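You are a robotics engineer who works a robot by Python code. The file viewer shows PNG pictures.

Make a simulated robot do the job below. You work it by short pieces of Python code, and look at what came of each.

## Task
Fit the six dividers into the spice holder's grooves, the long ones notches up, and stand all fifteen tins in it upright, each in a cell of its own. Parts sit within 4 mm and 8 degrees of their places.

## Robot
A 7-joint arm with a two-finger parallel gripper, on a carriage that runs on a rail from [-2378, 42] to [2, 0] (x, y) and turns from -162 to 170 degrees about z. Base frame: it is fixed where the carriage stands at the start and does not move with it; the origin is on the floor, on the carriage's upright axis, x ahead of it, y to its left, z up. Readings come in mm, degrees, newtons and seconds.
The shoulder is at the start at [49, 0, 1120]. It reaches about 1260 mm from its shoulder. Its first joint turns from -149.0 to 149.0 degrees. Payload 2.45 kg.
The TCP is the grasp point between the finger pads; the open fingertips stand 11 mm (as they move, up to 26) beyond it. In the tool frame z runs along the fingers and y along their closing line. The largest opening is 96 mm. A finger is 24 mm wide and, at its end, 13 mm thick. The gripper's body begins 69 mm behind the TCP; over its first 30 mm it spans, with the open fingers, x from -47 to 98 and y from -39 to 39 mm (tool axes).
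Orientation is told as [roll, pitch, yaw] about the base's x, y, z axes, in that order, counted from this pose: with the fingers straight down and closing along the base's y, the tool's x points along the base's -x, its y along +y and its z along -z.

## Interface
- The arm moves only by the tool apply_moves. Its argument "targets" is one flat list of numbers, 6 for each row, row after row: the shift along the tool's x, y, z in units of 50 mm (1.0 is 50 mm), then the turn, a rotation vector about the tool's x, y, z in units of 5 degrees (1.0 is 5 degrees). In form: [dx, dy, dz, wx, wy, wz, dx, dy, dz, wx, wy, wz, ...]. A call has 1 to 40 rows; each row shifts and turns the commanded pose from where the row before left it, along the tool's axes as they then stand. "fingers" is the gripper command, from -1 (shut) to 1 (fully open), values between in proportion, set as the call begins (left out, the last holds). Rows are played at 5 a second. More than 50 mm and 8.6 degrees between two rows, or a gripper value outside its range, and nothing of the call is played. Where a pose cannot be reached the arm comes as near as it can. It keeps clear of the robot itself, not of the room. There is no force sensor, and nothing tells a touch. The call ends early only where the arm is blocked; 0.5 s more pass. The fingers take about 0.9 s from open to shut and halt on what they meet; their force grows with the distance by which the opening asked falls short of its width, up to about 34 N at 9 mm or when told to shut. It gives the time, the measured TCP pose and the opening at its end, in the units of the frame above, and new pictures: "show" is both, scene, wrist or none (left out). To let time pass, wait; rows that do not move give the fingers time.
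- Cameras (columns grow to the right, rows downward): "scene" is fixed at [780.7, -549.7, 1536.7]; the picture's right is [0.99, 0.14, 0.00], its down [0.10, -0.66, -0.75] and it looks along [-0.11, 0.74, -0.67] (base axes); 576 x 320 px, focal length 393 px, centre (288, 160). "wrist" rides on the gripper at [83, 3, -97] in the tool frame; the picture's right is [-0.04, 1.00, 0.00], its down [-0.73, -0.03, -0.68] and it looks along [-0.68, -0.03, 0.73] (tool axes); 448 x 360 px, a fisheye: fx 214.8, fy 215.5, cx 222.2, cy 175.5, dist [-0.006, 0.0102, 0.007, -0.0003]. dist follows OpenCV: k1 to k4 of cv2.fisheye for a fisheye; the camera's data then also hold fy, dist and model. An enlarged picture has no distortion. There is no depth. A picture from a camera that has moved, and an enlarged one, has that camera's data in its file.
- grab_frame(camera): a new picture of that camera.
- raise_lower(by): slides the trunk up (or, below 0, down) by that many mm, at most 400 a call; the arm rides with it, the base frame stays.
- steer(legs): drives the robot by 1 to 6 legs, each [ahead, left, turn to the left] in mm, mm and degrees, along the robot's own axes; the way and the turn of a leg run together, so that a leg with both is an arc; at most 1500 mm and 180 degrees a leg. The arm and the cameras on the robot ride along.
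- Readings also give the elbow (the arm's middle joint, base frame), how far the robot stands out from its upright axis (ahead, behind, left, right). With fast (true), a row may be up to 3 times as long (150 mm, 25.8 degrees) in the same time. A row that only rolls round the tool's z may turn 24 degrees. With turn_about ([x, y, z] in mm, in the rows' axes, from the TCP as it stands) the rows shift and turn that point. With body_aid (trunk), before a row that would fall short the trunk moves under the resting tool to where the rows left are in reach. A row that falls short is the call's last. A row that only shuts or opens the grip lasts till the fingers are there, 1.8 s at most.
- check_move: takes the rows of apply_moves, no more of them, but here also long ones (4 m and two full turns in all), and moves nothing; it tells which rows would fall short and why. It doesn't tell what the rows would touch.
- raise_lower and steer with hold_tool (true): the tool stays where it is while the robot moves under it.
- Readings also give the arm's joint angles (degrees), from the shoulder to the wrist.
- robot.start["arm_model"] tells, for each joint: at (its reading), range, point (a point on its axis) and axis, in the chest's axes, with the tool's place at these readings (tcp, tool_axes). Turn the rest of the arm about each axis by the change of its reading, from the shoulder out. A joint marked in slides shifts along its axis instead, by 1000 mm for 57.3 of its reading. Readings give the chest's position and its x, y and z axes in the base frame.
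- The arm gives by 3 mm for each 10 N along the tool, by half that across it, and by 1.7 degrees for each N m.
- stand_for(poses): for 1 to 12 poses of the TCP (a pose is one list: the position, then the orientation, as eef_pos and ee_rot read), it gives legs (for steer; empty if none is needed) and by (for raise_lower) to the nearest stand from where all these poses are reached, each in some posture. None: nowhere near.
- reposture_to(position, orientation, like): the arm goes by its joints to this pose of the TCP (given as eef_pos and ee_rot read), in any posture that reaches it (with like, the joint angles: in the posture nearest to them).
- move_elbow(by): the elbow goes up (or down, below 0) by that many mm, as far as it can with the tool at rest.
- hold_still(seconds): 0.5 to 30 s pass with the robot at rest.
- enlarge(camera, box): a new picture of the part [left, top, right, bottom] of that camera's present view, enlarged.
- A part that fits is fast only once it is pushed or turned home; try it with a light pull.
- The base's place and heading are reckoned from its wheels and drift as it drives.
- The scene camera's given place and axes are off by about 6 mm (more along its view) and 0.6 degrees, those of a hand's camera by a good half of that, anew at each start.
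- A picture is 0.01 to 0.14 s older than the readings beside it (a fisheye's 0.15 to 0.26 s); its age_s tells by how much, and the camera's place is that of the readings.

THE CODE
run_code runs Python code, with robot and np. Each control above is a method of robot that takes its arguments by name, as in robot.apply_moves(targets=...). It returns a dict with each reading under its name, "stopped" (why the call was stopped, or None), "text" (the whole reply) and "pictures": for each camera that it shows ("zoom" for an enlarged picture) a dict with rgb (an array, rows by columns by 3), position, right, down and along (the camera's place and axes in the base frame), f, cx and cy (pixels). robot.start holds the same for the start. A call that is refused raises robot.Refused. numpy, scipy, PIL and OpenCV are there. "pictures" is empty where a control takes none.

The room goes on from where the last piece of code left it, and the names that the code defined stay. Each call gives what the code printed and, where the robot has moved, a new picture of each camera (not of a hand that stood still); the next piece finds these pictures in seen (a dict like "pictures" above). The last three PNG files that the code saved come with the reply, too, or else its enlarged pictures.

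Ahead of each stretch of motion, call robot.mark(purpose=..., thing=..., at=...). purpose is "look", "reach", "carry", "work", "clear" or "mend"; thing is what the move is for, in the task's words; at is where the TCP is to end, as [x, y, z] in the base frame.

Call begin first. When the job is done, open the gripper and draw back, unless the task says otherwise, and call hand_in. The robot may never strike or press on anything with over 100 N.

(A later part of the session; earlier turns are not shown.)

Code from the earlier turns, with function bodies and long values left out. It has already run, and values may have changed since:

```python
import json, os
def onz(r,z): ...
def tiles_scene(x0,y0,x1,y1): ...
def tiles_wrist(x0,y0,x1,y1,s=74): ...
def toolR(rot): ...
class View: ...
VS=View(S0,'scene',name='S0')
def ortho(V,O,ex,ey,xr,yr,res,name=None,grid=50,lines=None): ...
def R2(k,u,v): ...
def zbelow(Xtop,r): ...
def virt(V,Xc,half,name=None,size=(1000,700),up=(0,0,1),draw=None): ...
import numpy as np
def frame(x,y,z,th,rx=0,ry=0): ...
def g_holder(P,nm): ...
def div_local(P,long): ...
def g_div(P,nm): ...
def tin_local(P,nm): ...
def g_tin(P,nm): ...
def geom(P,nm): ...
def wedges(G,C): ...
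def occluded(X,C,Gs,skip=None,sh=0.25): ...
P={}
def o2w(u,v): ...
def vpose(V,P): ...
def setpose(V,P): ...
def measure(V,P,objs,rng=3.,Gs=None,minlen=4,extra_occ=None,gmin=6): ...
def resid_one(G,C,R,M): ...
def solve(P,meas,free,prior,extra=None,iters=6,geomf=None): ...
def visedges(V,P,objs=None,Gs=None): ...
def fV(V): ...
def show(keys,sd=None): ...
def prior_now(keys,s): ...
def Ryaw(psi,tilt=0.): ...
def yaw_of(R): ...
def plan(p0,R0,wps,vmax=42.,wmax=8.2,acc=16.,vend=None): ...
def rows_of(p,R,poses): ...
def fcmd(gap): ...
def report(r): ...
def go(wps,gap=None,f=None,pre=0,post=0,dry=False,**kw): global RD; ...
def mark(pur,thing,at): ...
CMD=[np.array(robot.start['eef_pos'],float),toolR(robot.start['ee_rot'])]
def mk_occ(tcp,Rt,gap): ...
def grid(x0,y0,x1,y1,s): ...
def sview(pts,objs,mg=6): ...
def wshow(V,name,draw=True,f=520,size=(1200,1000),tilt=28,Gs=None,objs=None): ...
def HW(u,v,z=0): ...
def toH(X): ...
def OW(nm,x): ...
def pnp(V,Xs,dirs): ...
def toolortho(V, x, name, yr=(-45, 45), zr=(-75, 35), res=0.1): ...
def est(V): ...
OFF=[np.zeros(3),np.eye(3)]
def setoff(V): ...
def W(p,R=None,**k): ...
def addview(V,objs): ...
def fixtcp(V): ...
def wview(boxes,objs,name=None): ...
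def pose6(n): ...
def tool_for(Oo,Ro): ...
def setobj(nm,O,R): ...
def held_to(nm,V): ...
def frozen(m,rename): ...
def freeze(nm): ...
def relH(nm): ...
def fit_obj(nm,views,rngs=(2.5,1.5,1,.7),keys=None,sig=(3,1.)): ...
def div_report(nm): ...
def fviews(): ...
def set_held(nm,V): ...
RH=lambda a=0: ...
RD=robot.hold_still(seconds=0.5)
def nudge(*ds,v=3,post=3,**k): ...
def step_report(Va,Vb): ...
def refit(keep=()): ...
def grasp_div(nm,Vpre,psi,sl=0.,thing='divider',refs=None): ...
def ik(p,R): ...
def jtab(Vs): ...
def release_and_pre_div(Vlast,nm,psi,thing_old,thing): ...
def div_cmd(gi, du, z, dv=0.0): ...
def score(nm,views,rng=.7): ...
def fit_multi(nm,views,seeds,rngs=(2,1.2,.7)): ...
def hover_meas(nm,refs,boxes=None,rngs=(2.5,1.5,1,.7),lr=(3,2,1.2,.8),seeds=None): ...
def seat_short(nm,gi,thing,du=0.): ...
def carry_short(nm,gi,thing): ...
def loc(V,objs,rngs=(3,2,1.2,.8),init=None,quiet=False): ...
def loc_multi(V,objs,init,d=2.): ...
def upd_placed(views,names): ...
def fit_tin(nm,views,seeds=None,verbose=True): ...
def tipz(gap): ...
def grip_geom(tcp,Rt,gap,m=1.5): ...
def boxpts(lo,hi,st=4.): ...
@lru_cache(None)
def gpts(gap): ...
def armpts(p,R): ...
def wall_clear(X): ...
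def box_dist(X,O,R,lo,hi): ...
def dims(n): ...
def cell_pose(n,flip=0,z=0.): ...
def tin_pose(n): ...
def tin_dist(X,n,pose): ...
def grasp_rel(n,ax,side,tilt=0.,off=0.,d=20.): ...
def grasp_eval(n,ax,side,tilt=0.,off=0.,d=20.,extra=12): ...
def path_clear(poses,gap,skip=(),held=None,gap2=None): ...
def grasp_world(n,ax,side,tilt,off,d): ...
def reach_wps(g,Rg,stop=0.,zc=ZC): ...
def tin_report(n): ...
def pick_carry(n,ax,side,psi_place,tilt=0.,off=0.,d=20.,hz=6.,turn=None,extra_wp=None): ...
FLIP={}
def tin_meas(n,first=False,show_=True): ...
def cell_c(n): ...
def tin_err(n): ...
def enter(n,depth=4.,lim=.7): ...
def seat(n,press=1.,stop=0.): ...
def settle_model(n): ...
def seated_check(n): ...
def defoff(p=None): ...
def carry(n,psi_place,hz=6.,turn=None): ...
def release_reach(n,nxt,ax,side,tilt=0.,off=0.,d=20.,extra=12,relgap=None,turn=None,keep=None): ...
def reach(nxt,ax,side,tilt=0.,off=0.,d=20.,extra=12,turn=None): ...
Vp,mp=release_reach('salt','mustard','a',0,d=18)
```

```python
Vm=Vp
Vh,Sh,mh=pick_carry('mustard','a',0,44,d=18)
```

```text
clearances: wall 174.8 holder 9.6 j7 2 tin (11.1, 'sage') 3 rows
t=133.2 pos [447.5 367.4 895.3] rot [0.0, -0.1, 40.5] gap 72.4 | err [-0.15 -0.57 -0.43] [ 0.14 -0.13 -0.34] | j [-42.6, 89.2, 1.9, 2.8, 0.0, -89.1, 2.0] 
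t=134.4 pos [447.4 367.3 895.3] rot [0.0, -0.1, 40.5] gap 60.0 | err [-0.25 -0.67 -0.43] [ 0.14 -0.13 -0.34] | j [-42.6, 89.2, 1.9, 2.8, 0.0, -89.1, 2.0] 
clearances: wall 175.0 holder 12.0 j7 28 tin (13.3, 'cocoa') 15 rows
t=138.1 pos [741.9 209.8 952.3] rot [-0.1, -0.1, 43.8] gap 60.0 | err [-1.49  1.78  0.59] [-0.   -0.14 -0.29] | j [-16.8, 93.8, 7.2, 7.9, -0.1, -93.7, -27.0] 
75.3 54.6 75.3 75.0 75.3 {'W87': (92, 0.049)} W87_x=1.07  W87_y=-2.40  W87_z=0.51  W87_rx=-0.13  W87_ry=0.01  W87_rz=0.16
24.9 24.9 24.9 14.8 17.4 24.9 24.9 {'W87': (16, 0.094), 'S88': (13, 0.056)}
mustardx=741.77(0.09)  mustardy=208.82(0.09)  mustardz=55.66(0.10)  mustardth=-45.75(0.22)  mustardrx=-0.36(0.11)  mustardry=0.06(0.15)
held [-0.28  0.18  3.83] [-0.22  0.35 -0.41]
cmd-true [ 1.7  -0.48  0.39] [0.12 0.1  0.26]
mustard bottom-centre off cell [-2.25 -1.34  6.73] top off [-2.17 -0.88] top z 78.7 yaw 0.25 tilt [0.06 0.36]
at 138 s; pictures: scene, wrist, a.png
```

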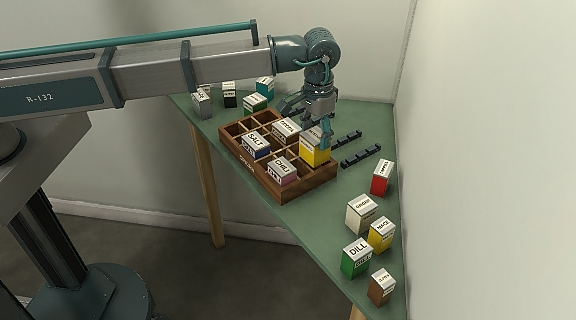

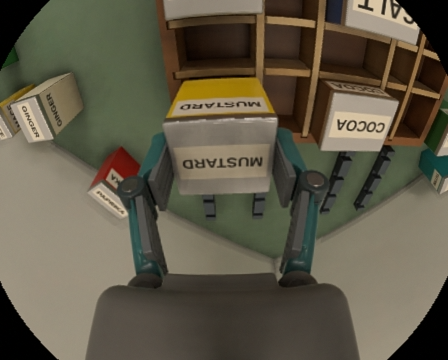

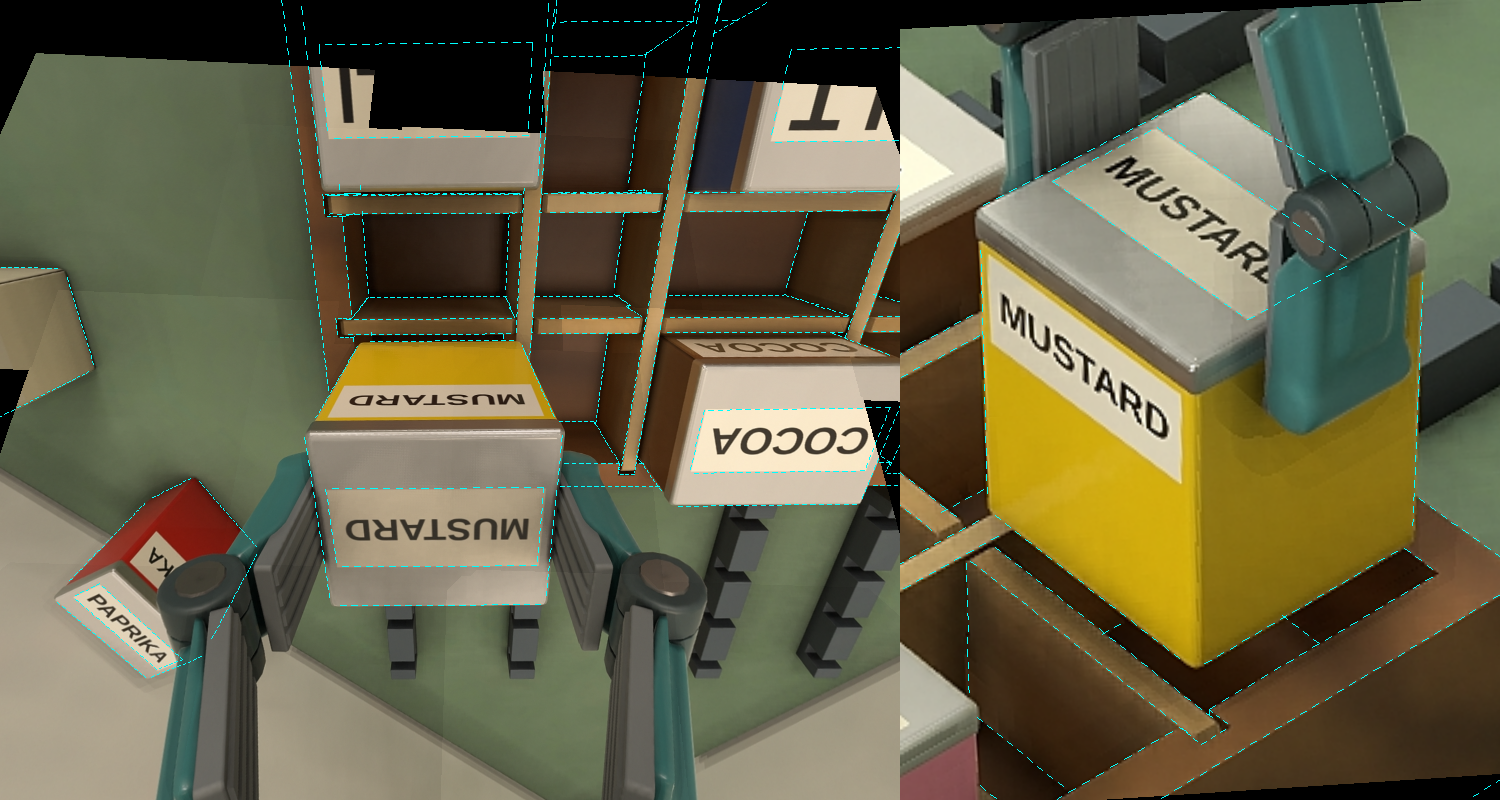

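```python
def enter(n,depth=4.,lim=.8,shr=.4,mean=(-.1,.6)):
    e,yaw,tl=tin_err(n); adj=np.append(-shr*(OFF[0][:2]-np.array(mean)),0)
    if abs(yaw)>lim or np.abs(tl).max()>lim:
        OFF[0]=OFF[0]+adj
        a=tool_for(*cell_pose(n,FLIP[n],P['hdep']+min(2.,e[2]-1))); b=tool_for(*cell_pose(n,FLIP[n],P['hdep']-depth))
        go([W(*a,v=3.5),W(*b,v=3.5)],post=3)
    else:
        ah=RH().T@adj; OFF[0]=OFF[0]+adj
        h=max(e[2]-2.,.5); nudge((-e[0]+ah[0],-e[1]+ah[1],-h),(0,0,-(e[2]-h)-depth),v=3.5,post=3)
    return tin_meas(n)
Vh,Sh,mh=enter('mustard')
seat('mustard'); seated_check('mustard'); os.replace('a.png','b.png')
Vp,mp=release_reach('mustard','oregano','a',0,d=18)
```

```text
t=139.6 pos [745.  209.  941.2] rot [0.0, -0.1, 43.8] gap 60.0 | err [-0.2   1.24  0.21] [ 0.07 -0.07 -0.29] | j [-16.6, 93.0, 7.3, 8.0, 0.0, -93.0, -27.2] 
{'W89': (94, 0.063)} W89_x=1.04  W89_y=-0.96  W89_z=-1.20  W89_rx=0.01  W89_ry=-0.08  W89_rz=0.06
22.6 22.6 {'W89': (16, 0.099), 'S90': (11, 0.104)}
mustardx=745.15(0.09)  mustardy=207.62(0.10)  mustardz=46.04(0.11)  mustardth=-45.77(0.23)  mustardrx=-0.22(0.11)  mustardry=0.24(0.15)
held [-0.26  0.19  3.77] [-0.23  0.32 -0.44]
cmd-true [ 0.1   0.46 -0.66] [-0.07  0.06  0.3 ]
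mustard bottom-centre off cell [ 0.74  0.44 -2.89] top off [1.04 0.72] top z 69.1 yaw 0.24 tilt [0.24 0.22]
t=141.1 pos [744.6 209.6 904.2] rot [0.0, -0.1, 43.8] gap 60.0 | err [0.13 1.67 1.38] [ 0.07 -0.07 -0.29] | j [-16.7, 90.1, 7.3, 8.0, 0.1, -90.0, -27.2] 
{'W91': (78, 0.05)} W91_x=1.01  W91_y=-1.77  W91_z=-1.10  W91_rx=0.03  W91_ry=-0.02  W91_rz=0.09
15.7 15.7 {'W91': (12, 0.078), 'S92': (6, 0.043)}
mustardx=745.04(0.10)  mustardy=208.31(0.10)  mustardz=9.05(0.12)  mustardth=-45.25(0.30)  mustardrx=-0.46(0.20)  mustardry=0.62(0.33)
held [-0.23  0.23  3.71] [-0.57  0.64 -0.92]
cmd-true [-0.56 -0.04 -1.77] [-0.15  0.1   0.27]
mustard bottom-centre off cell [ -0.3    0.53 -39.87] top off [0.47 1.12] top z 32.1 yaw 0.75 tilt [0.61 0.47]
dividers [-87.78, -48.88, 28.62, 77.45] [-26.99, 16.13]
release clearance [(38.8, 'cocoa'), (68.5, 'chili')]
t=141.9 pos [743.7 208.2 901.4] rot [0.0, -0.2, 43.8] gap 71.3 | err [-0.77  0.27 -1.42] [ 0.14 -0.14 -0.29] | j [-16.7, 89.8, 7.2, 8.0, 0.1, -89.7, -27.2] 
t=143.0 pos [741.7 208.  934.3] rot [0.0, -0.1, 43.8] gap 71.3 | err [-2.77  0.07  0.77] [ 0.07 -0.07 -0.29] | j [-16.6, 92.3, 7.2, 8.0, 0.1, -92.2, -27.2] 
clearances: wall 111.3 holder 37.1 j7 27 tin (12.8, 'mustard') 11 rows
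t=145.8 pos [540.  430.7 926.7] rot [-0.2, 0.0, 50.1] gap 62.2 | err [-1.07  0.57 -1.69] [-0.13 -0.15 -0.12] | j [-41.3, 92.1, 5.2, 5.9, -0.2, -92.0, -8.8] 
48.7 34.9 48.6 34.6 48.5 {'W93': (62, 0.108)} W93_x=0.13  W93_y=-0.37  W93_z=0.16  W93_rx=0.01  W93_ry=-0.03  W93_rz=0.04
cmd-true [ 0.93 -0.49  1.44] [0.12 0.17 0.19]
oregano 13.4 [np.float64(-0.18), np.float64(0.03), np.float64(0.08)] [np.float64(541.69), np.float64(431.51), np.float64(-39.8)]
at 146 s; pictures: scene, wrist, b.png, a.png
```

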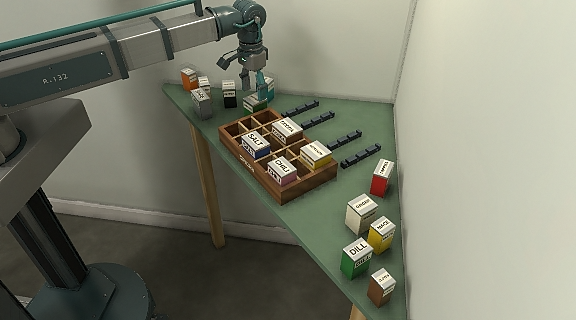

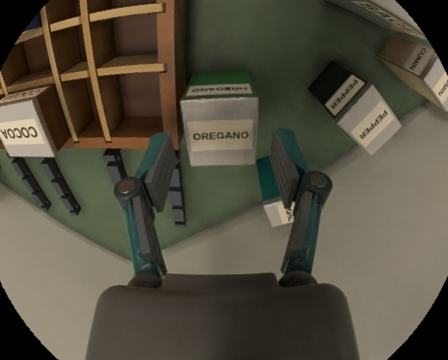

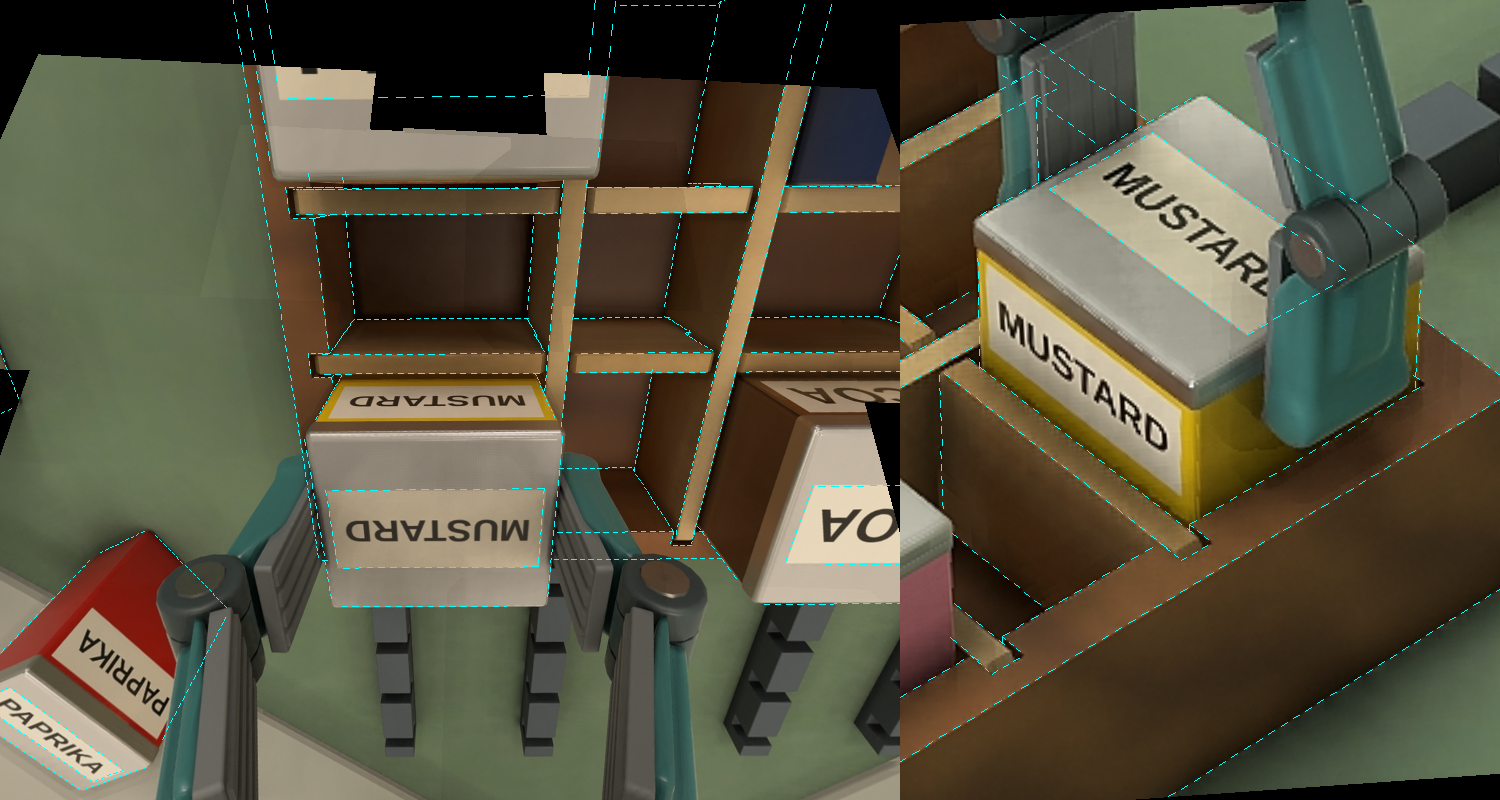

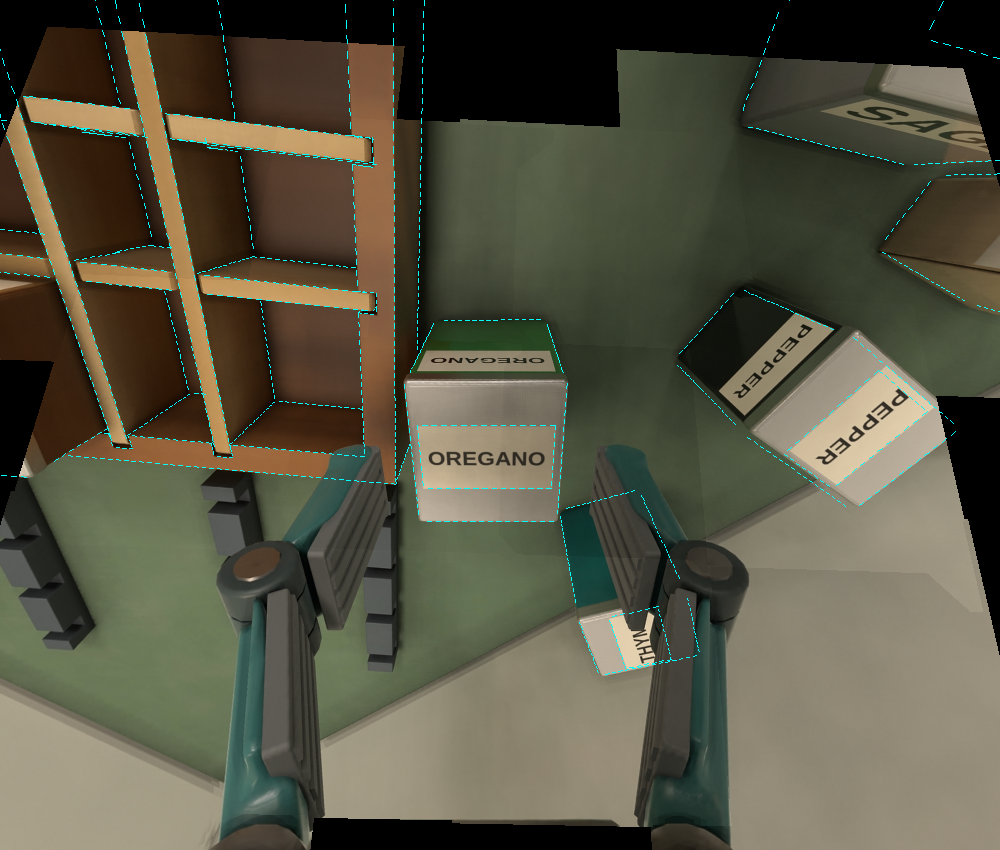

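```python
Vo=Vp
for V in (Vm,Vo): V.objs=['H','pepper','cumin','sage','thyme','saffron','oregano']
for n in ('pepper','cumin','thyme','sage'): fit_tin(n,[VS,Vm,Vo])
Vh,Sh,mh=pick_carry('oregano','a',0,44,d=18)
```

```text
pepper 17.7 [np.float64(-1.72), np.float64(-0.43), np.float64(-0.68)] [np.float64(443.39), np.float64(499.56), np.float64(15.64)]
cumin 10.1 [np.float64(0.88), np.float64(0.71), np.float64(-0.16)] [np.float64(358.87), np.float64(509.45), np.float64(25.27)]
thyme 8.7 [np.float64(-0.1), np.float64(0.14), np.float64(1.25)] [np.float64(550.47), np.float64(542.6), np.float64(-109.85)]
sage 30.0 [np.float64(-0.01), np.float64(0.03), np.float64(0.0)] [np.float64(372.13), np.float64(429.93), np.float64(-50.84)]
clearances: wall 111.4 holder 7.0 j7 9 tin (40.9, 'pepper') 3 rows
t=146.9 pos [543.  429.1 899. ] rot [-0.2, 0.0, 50.1] gap 62.2 | err [ 0.38 -1.92 -0.92] [-0.25 -0.32 -0.29] | j [-41.0, 89.7, 5.2, 5.9, -0.2, -89.6, -9.0] 
t=148.0 pos [543.6 429.8 898.5] rot [0.3, -0.1, 50.3] gap 49.9 | err [ 0.98 -1.22 -1.42] [ 0.15 -0.   -0.09] | j [-40.9, 89.7, 5.2, 5.9, 0.3, -89.7, -9.5] 
clearances: wall 111.0 holder 8.9 j7 10 tin (43.3, 'cocoa') 9 rows
t=150.5 pos [584.3 369.8 952.8] rot [0.0, -0.1, 44.1] gap 49.9 | err [-0.53 -1.18 -0.6 ] [ 0.07 -0.07  0.01] | j [-34.6, 94.4, 5.2, 5.8, 0.0, -94.3, -9.5] 
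79.5 52.7 79.5 52.6 79.5 {'W94': (103, 0.083)} W94_x=-0.67  W94_y=-0.52  W94_z=0.36  W94_rx=-0.02  W94_ry=0.09  W94_rz=0.04
19.8 19.9 19.8 18.0 19.0 19.9 19.5 {'W94': (14, 0.085), 'S95': (10, 0.115)}
oreganox=584.49(0.11)  oreganoy=371.25(0.11)  oreganoz=54.70(0.13)  oreganoth=-46.11(0.30)  oreganorx=-0.18(0.12)  oreganory=-0.39(0.19)
held [-0.91  0.52  7.62] [0.49 0.18 0.23]
cmd-true [ 0.63  0.74 -0.76] [-0.07 -0.07 -0.03]
oregano bottom-centre off cell [ 0.53 -1.47  5.77] top off [ 0.04 -1.24] top z 77.8 yaw -0.10 tilt [-0.39  0.18]
at 151 s; pictures: scene, wrist, a.png
```

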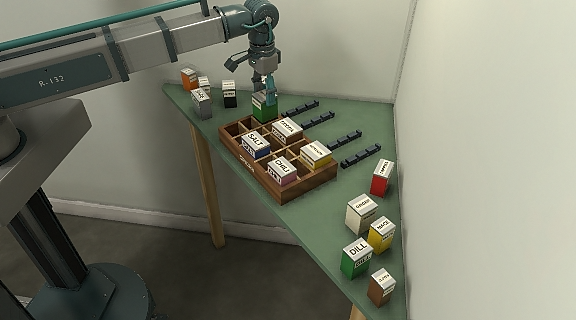

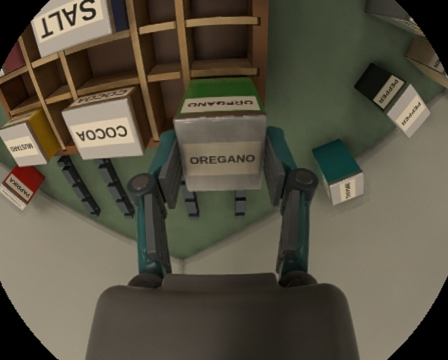

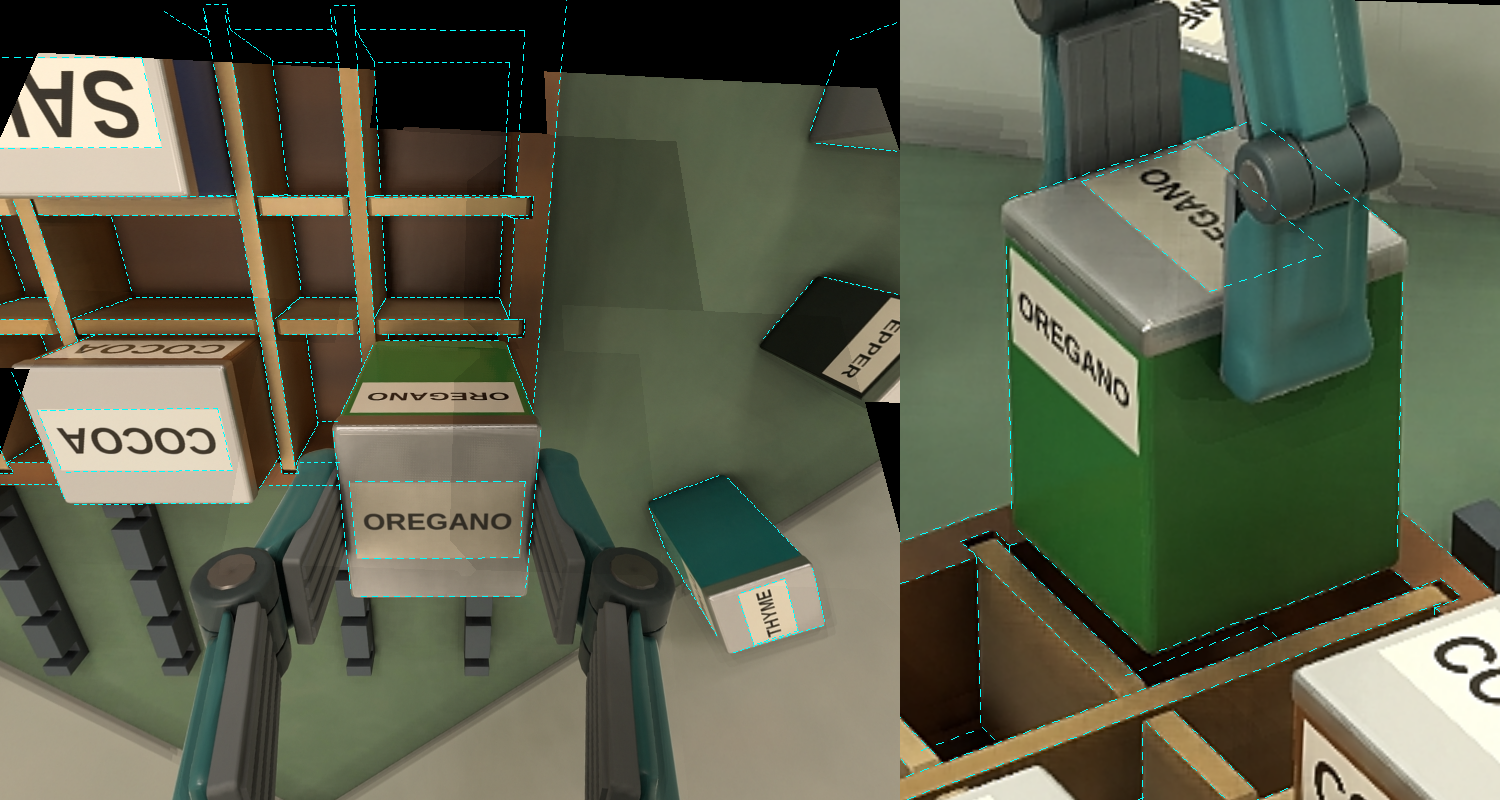

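```python
Vh,Sh,mh=enter('oregano')
seat('oregano'); seated_check('oregano'); os.replace('a.png','b.png')
for off in (-3,0,3): print(off,{m:round(x,1) for m,x in grasp_eval('sage','a',0,0,off,18)['nb'].items() if x<20})
Vp,mp=release_reach('oregano','sage','a',0,off=2,d=18)
```

```text
t=152.0 pos [585.2 371.1 943.8] rot [-0.1, -0.1, 44.1] gap 49.9 | err [-0.03 -1.23  0.17] [-0.   -0.14  0.01] | j [-34.8, 93.5, 5.2, 5.8, -0.1, -93.4, -9.3] 
{'W96': (101, 0.087)} W96_x=-0.85  W96_y=0.37  W96_z=1.62  W96_rx=0.03  W96_ry=0.17  W96_rz=0.13
17.6 17.6 {'W96': (15, 0.104), 'S97': (6, 0.104)}
oreganox=583.84(0.11)  oreganoy=372.77(0.10)  oreganoz=44.12(0.14)  oreganoth=-45.58(0.28)  oreganorx=-0.20(0.14)  oreganory=-0.48(0.17)
held [-0.79  0.56  7.45] [ 0.45  0.22 -0.3 ]
cmd-true [1.58 0.51 0.22] [ 0.01  0.04 -0.03]
oregano bottom-centre off cell [-0.9  -0.9  -4.81] top off [-1.51 -0.65] top z 67.2 yaw 0.43 tilt [-0.48  0.19]
t=153.5 pos [586.4 371.  908.2] rot [0.1, 0.0, 44.1] gap 49.9 | err [ 0.19 -1.1   0.81] [0.07 0.07 0.01] | j [-34.6, 90.5, 5.2, 5.9, 0.2, -90.4, -9.5] 
{'W98': (86, 0.096)} W98_x=-0.07  W98_y=-1.21  W98_z=-0.64  W98_rx=-0.13  W98_ry=-0.02  W98_rz=0.05
12.7 12.7 {'W98': (10, 0.049), 'S99': (5, 0.055)}
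oreganox=586.04(0.13)  oreganoy=371.95(0.11)  oreganoz=9.66(0.16)  oreganoth=-45.64(0.53)  oreganorx=-0.63(0.21)  oreganory=-0.03(0.52)
held [-0.65  0.5   7.2 ] [ 0.2   0.58 -0.26]
cmd-true [ 0.27  0.98 -1.31] [-0.09 -0.14 -0.01]
oregano bottom-centre off cell [  0.66  -0.43 -39.27] top off [0.61 0.36] top z 32.7 yaw 0.37 tilt [-0.04  0.63]
dividers [-87.61, -48.9, 28.56, 77.45] [-26.97, 16.11]
-3 {'cumin': 3.5}
0 {'cumin': 6.4}
3 {'cumin': 9.4}
release clearance [(26.7, 'cocoa'), (71.0, 'salt')]
t=154.3 pos [587.2 369.4 907.4] rot [0.3, 0.0, 44.1] gap 61.5 | err [ 0.99 -2.7   0.01] [0.22 0.21 0.01] | j [-34.6, 90.4, 5.2, 5.8, 0.2, -90.4, -9.5] 
t=155.3 pos [587.1 371.  933.4] rot [0.2, -0.1, 44.1] gap 61.5 | err [ 0.89 -1.1  -0.6 ] [0.21 0.07 0.01] | j [-34.6, 92.7, 5.2, 5.9, 0.2, -92.6, -9.5] 
clearances: wall 110.9 holder 50.6 j7 14 tin (16.8, 'sage') 10 rows
t=158.0 pos [369.3 427.1 924.1] rot [-0.2, 0.1, 39.3] gap 82.1 | err [-0.48 -0.23 -0.29] [-0.22 -0.05  0.04] | j [-53.2, 92.2, 1.8, 2.4, -0.1, -92.5, 13.9] 
47.0 21.3 47.0 19.5 47.0 {'W100': (58, 0.076)} W100_x=-1.65  W100_y=0.25  W100_z=-0.42  W100_rx=0.01  W100_ry=0.05  W100_rz=-0.03
cmd-true [2.53 1.08 0.53] [ 0.22 -0.07 -0.09]
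sage 15.8 [np.float64(-0.09), np.float64(0.03), np.float64(-0.07)] [np.float64(372.04), np.float64(429.95), np.float64(-50.92)]
at 158 s; pictures: scene, wrist, b.png, a.png
```

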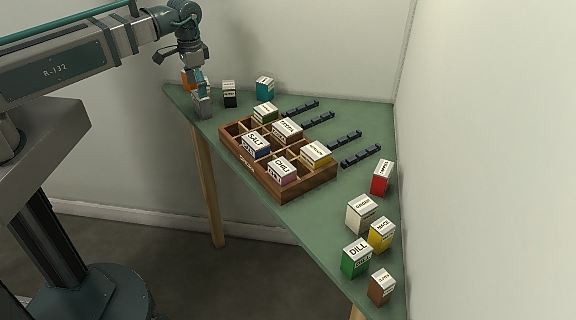

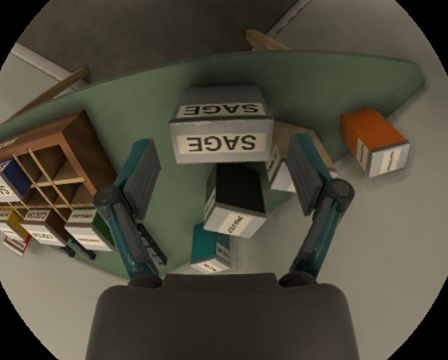

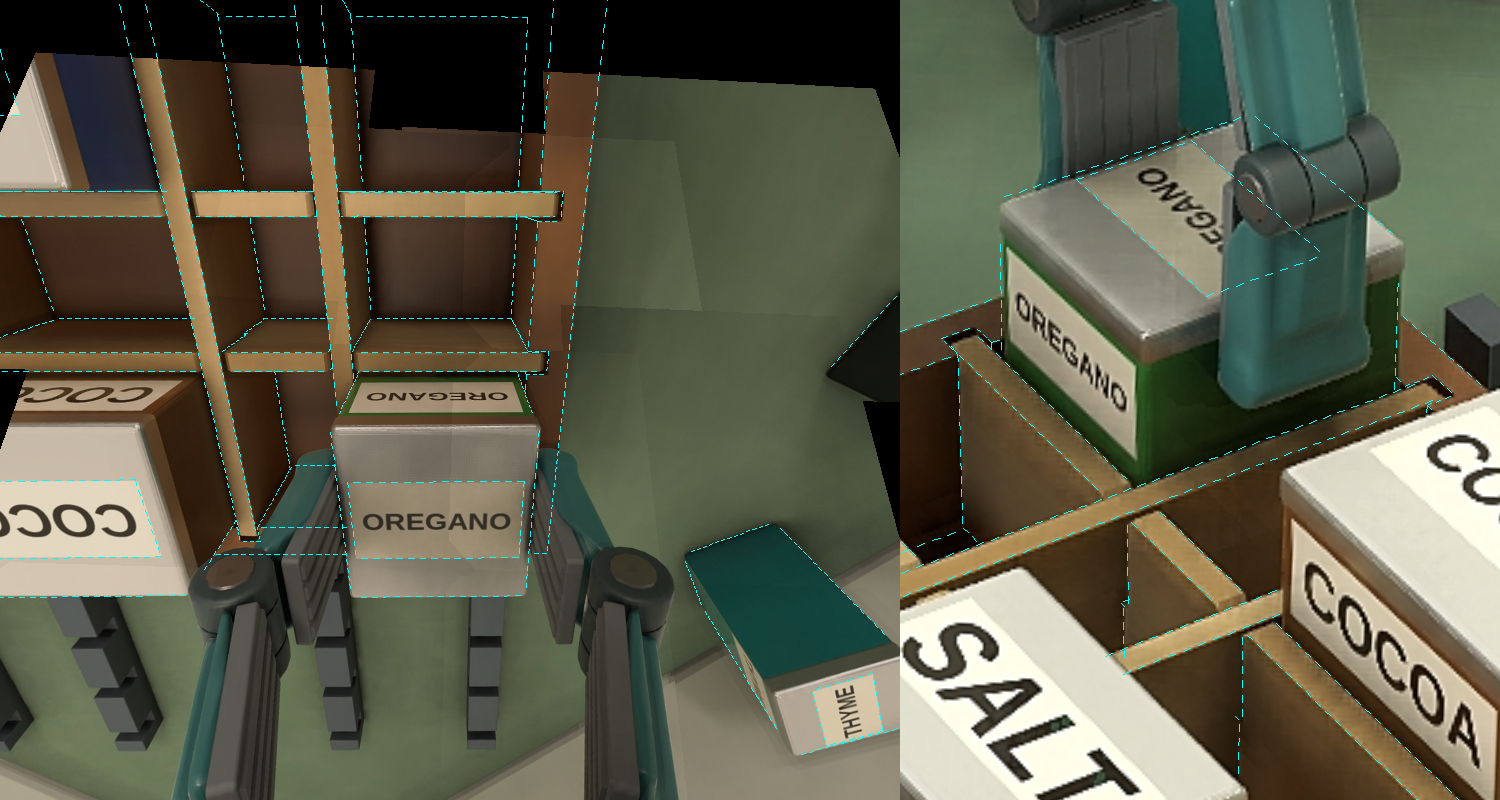

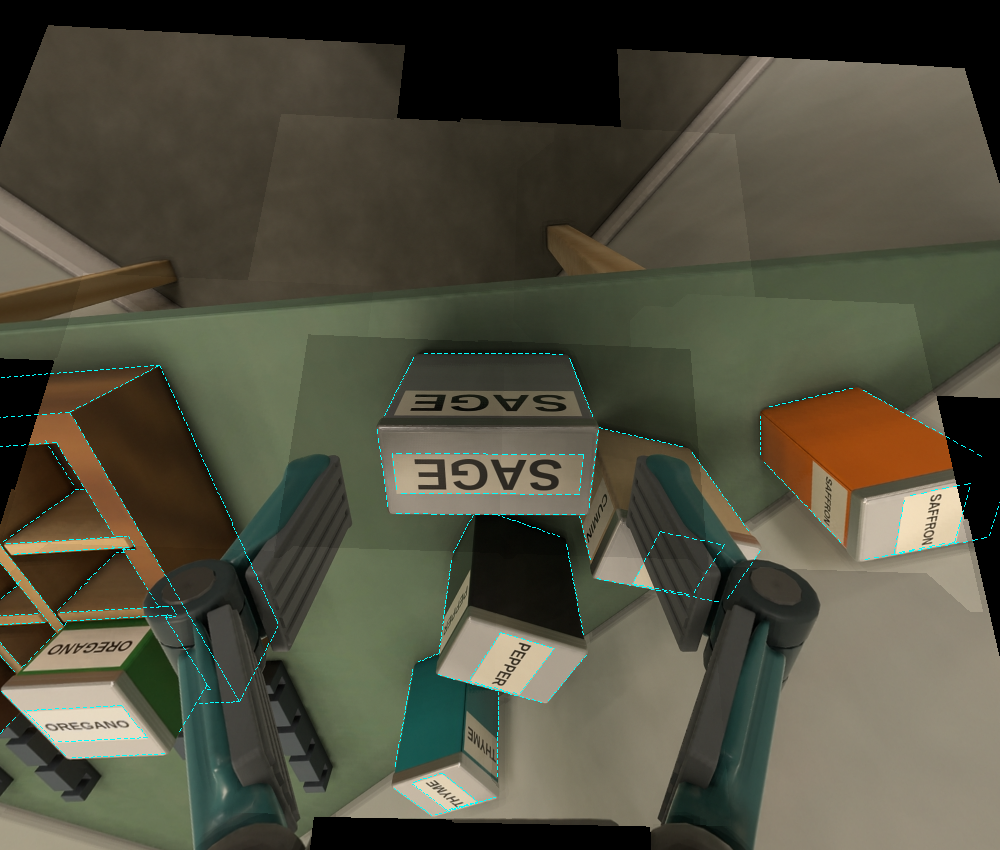

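```python
Vs=Vp; Vs.objs=['H','pepper','cumin','sage','thyme','saffron']
for n in ('saffron','cumin','thyme'): fit_tin(n,[VS,Vs]+([Vm,Vo] if n!='saffron' else []))
Vh,Sh,mh=pick_carry('sage','a',0,44,off=2,d=18)
```

```text
saffron 13.8 [np.float64(0.19), np.float64(0.23), np.float64(1.85)] [np.float64(288.86), np.float64(561.33), np.float64(-123.74)]
cumin 16.0 [np.float64(0.07), np.float64(-0.19), np.float64(0.13)] [np.float64(358.94), np.float64(509.26), np.float64(25.4)]
thyme 11.4 [np.float64(0.02), np.float64(0.08), np.float64(0.03)] [np.float64(550.49), np.float64(542.68), np.float64(-109.81)]
clearances: wall 110.8 holder 97.2 j7 14 tin (8.3, 'cumin') 3 rows
t=159.1 pos [372.7 428.2 893.8] rot [0.3, 0.0, 38.8] gap 82.1 | err [-0.32 -1.57 -1.22] [ 0.02  0.26 -0.19] | j [-52.9, 89.0, 1.9, 2.5, 0.2, -88.9, 14.1] 
t=160.2 pos [372.8 428.2 894. ] rot [0.2, 0.0, 38.8] gap 70.0 | err [-0.22 -1.57 -1.02] [-0.06  0.19 -0.19] | j [-52.9, 89.0, 1.9, 2.5, 0.2, -88.9, 14.0] 
clearances: wall 114.3 holder 60.1 j7 20 tin (5.0, 'cumin') 15 rows
t=163.9 pos [617.2 256.7 949. ] rot [-0.1, 0.3, 43.9] gap 70.0 | err [-1.76 -0.02 -0.4 ] [-0.28  0.15 -0.19] | j [-24.4, 94.2, 4.5, 5.0, -0.2, -94.4, -19.5] 
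88.6 88.6 88.6 88.6 88.6 {'W101': (99, 0.047)} W101_x=0.11  W101_y=-0.90  W101_z=0.77  W101_rx=0.04  W101_ry=-0.09  W101_rz=0.00
17.7 17.7 10.3 16.0 15.8 10.4 17.7 {'W101': (13, 0.051), 'S102': (7, 0.05)}
sagex=618.68(0.12)  sagey=257.90(0.13)  sagez=55.55(0.13)  sageth=-45.92(0.24)  sagerx=-0.69(0.20)  sagery=-0.49(0.18)
held [-1.56  0.55  1.91] [ 0.32  0.46 -0.22]
cmd-true [1.02 0.28 0.09] [ 0.27 -0.05  0.24]
sage bottom-centre off cell [-0.62 -2.78  6.63] top off [-1.23 -1.92] top z 78.6 yaw 0.09 tilt [-0.49  0.68]
at 164 s; pictures: scene, wrist, a.png
```

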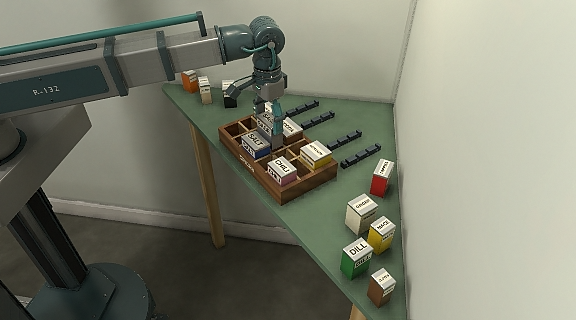

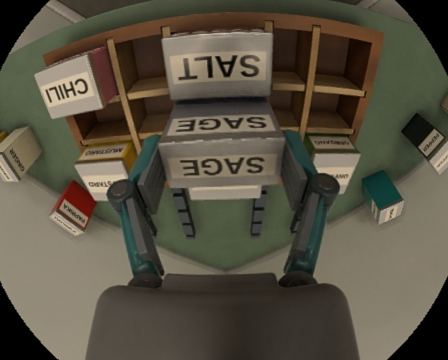

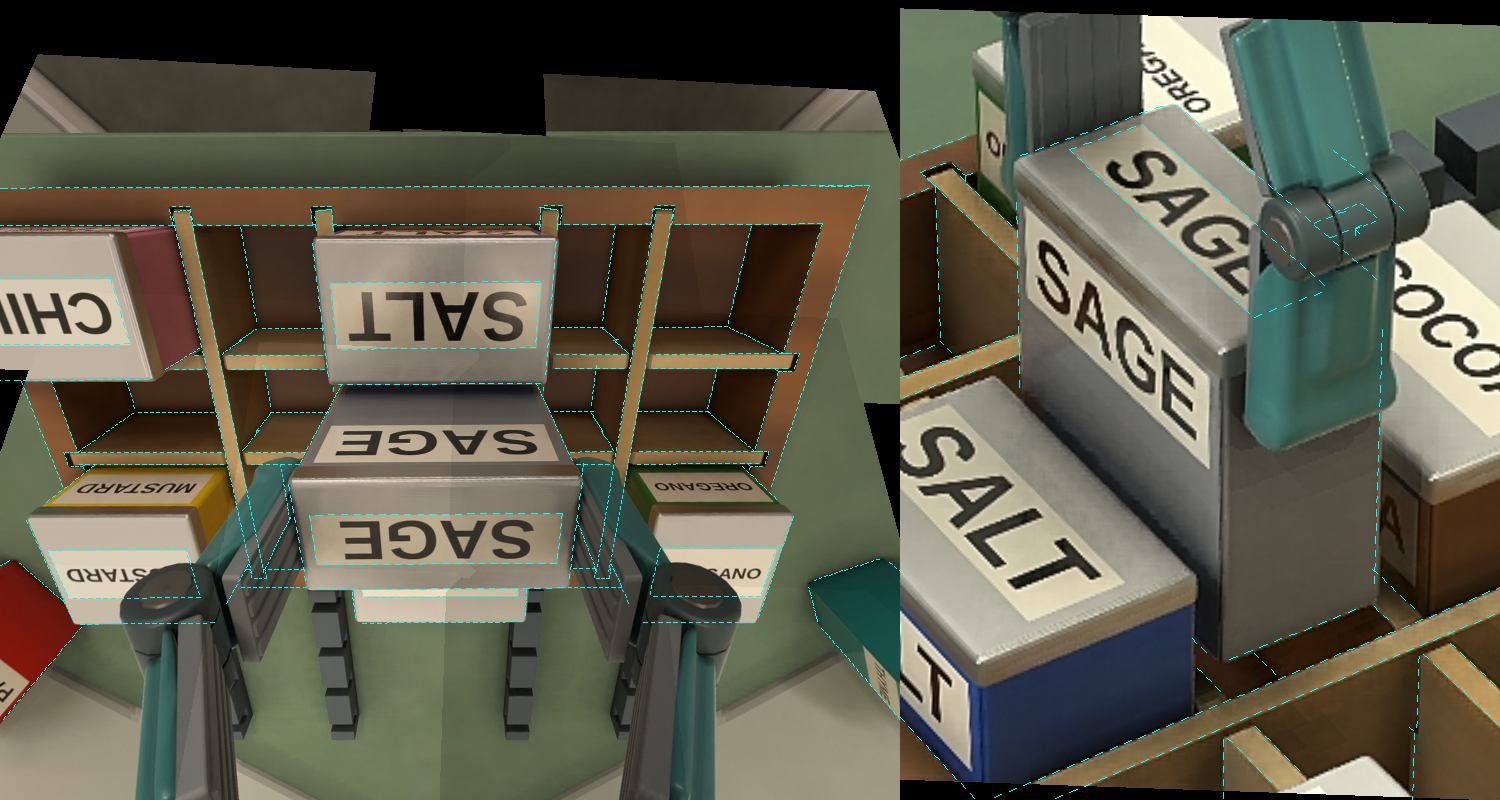

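```python
Vh,Sh,mh=enter('sage')
seat('sage'); seated_check('sage'); os.replace('a.png','b.png')
Vp,mp=release_reach('sage','ginger','b',1,d=18)
```

```text
t=165.4 pos [621.  258.7 938.7] rot [-0.1, 0.3, 43.9] gap 70.0 | err [ 0.06  0.36 -0.08] [-0.28  0.15 -0.19] | j [-24.4, 93.3, 4.6, 5.1, -0.2, -93.5, -19.5] 
{'W103': (100, 0.04)} W103_x=0.33  W103_y=-0.11  W103_z=0.02  W103_rx=0.05  W103_ry=-0.02  W103_rz=-0.01
16.3 10.4 {'W103': (13, 0.047), 'S104': (7, 0.066)}
sagex=621.57(0.12)  sagey=259.45(0.12)  sagez=46.63(0.14)  sageth=-45.86(0.24)  sagerx=-0.47(0.21)  sagery=-0.42(0.18)
held [-1.43  0.51  1.73] [ 0.28  0.29 -0.28]
cmd-true [ 0.04  0.23 -1.43] [ 0.23 -0.03  0.24]
sage bottom-centre off cell [ 0.19  0.65 -2.3 ] top off [-0.34  1.24] top z 69.7 yaw 0.14 tilt [-0.42  0.47]
t=167.1 pos [620.4 258.3 903. ] rot [0.1, 0.0, 43.9] gap 70.0 | err [-0.1   0.46  2.97] [ 0.07  0.07 -0.19] | j [-24.3, 89.9, 4.6, 5.1, 0.0, -90.1, -19.6] 
{'W105': (73, 0.041)} W105_x=0.09  W105_y=-1.31  W105_z=0.92  W105_rx=0.08  W105_ry=-0.06  W105_rz=-0.03
12.8 9.1 {'W105': (9, 0.016), 'S106': (4, 0.039)}
sagex=620.93(0.18)  sagey=258.54(0.15)  sagez=9.37(0.21)  sageth=-46.21(0.54)  sagerx=-0.76(0.32)  sagery=-0.48(0.57)
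held [-1.26  0.51  1.53] [0.59 0.67 0.07]
cmd-true [ 0.12  0.55 -2.72] [-0.02 -0.14  0.23]
sage bottom-centre off cell [  0.47  -0.82 -39.55] top off [-0.12  0.14] top z 32.4 yaw -0.20 tilt [-0.47  0.77]
dividers [-87.55, -48.89, 28.62, 77.45] [-27.01, 16.1]
release clearance [(12.4, 'salt'), (15.8, 'cocoa')]
t=167.9 pos [620.1 258.2 899.7] rot [0.0, 0.0, 43.9] gap 80.9 | err [-0.4   0.36 -0.33] [ 0.    0.   -0.19] | j [-24.4, 89.6, 4.6, 5.1, 0.0, -89.7, -19.5] 
t=169.0 pos [619.4 257.9 931.3] rot [0.0, 0.0, 43.9] gap 80.9 | err [-1.1   0.06 -1.28] [ 0.    0.   -0.19] | j [-24.3, 92.5, 4.5, 5.0, 0.0, -92.6, -19.6] 
clearances: wall 53.3 holder 42.6 j7 39 tin (10.6, 'sage') 12 rows
t=172.1 pos [860.8  52.  929.6] rot [0.0, 0.1, 42.5] gap 57.2 | err [-1.18 -1.56  0.59] [-0.07  0.07 -0.25] | j [-3.7, 91.8, 9.9, 10.4, 0.0, -91.9, -38.9] 
56.4 33.5 56.4 36.6 56.4 {'W107': (64, 0.07)} W107_x=0.33  W107_y=-2.41  W107_z=0.47  W107_rx=-0.01  W107_ry=-0.07  W107_rz=0.02
cmd-true [-0.11  3.1  -0.81] [ 0.07 -0.01  0.26]
ginger 13.6 [np.float64(-0.03), np.float64(-0.03), np.float64(0.13)] [np.float64(862.76), np.float64(51.84), np.float64(-137.22)]
at 172 s; pictures: scene, wrist, b.png, a.png
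```

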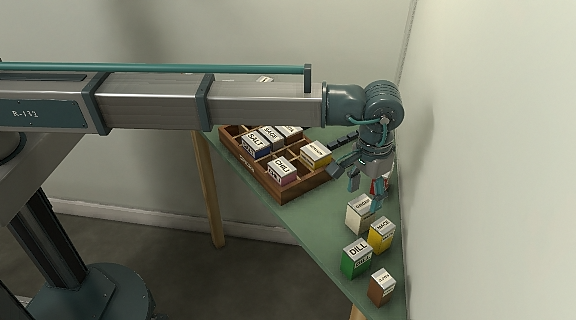

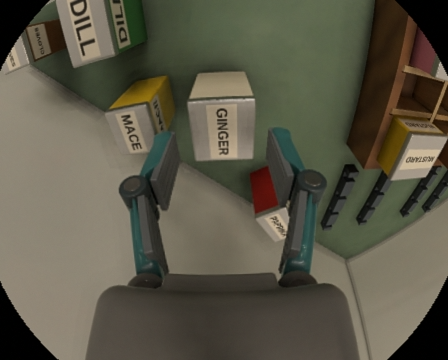

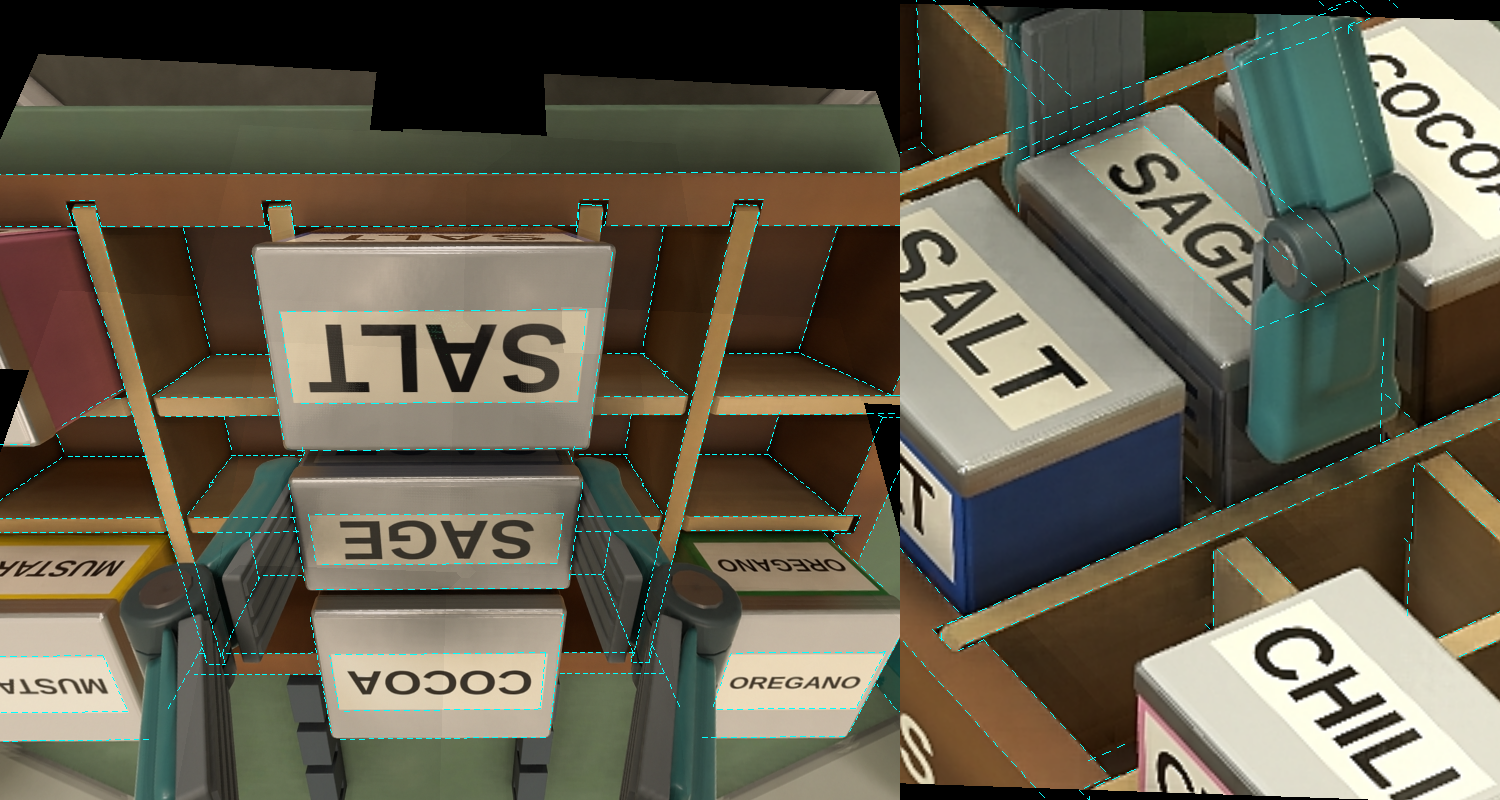

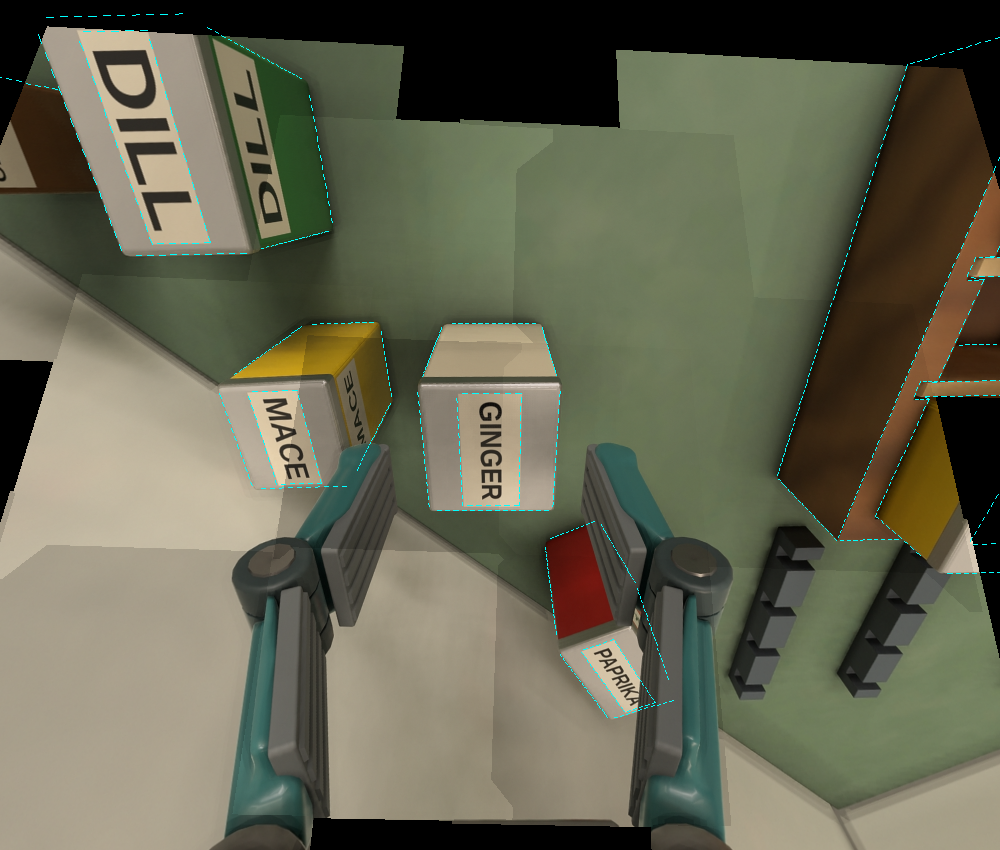

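```python
def carry(n,psi_place,hz=6.,turn=None):
    T=CMD[0].copy(); R0=CMD[1].copy()
    for flip in (0,1):
        hov,Rh=tool_for(*cell_pose(n,flip,P['hdep']+hz))
        if abs((yaw_of(Rh)-psi_place+180)%360-180)<20: break
    else: raise RuntimeError('no flip')
    FLIP[n]=flip; defoff(hov); OFF[0]=np.array([.6,.5,0])
    zc=hov[2]-hz+32.2+13
    wp=[dict(p=[T[0],T[1],zc],blend=12,v=35),W([hov[0],hov[1],zc],Rh,blend=12,**({'turn':turn} if turn else {})),W(hov,Rh,v=16)]
    c=path_clear(plan(CMD[0],CMD[1],wp),RD['finger_gap'],held=n)
    assert c['wall']>3 and c['tin'][0]>3 and c['j7']<170
    mark('carry',n+' tin',hov)
    go(wp,post=3)
    return tin_meas(n,first=True)
Vh,Sh,mh=pick_carry('ginger','b',1,-46,d=18)
```

```text
clearances: wall 53.4 holder 109.9 j7 39 tin (7.9, 'mace') 3 rows
t=173.1 pos [861.4  55.4 898.8] rot [-0.1, 0.0, 43.1] gap 57.2 | err [-1.25  0.46  0.5 ] [-0.14 -0.05  0.06] | j [-3.9, 89.7, 9.9, 10.4, 0.0, -89.7, -39.1] 
t=174.3 pos [861.7  55.4 898.7] rot [-0.1, 0.0, 43.1] gap 45.0 | err [-0.95  0.46  0.4 ] [-0.14 -0.05  0.06] | j [-4.0, 89.6, 10.0, 10.4, 0.0, -89.7, -39.1] 
clearances: wall 54.1 holder 60.1 j7 79 tin (13.2, 'chili') 18 rows
t=178.6 pos [513.9 303.1 954. ] rot [-0.2, -0.2, -46.0] gap 45.0 | err [ 1.15  1.3  -0.13] [-0.28  0.   -0.09] | j [-33.1, 95.1, 2.6, 3.0, -0.2, -95.2, 79.0] 
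49.6 34.3 49.0 49.6 34.0 {'W108': (64, 0.095)} W108_x=-2.16  W108_y=0.46  W108_z=0.47  W108_rx=0.13  W108_ry=-0.04  W108_rz=-0.01
17.5 19.3 18.2 19.2 15.2 15.2 17.8 {'W108': (14, 0.078), 'S109': (10, 0.178)}
gingerx=511.52(0.08)  gingery=305.10(0.08)  gingerz=54.86(0.11)  gingerth=134.50(0.22)  gingerrx=0.13(0.11)  gingerry=0.21(0.14)
held [2.21 0.42 6.26] [ 0.13 -0.08 -0.45]
cmd-true [ 0.01 -1.43  1.16] [0.09 0.1  0.03]
ginger bottom-centre off cell [-2.9   1.63  5.93] top off [-3.17  1.79] top z 77.9 yaw 0.51 tilt [-0.21  0.13]
at 179 s; pictures: scene, wrist, a.png
```

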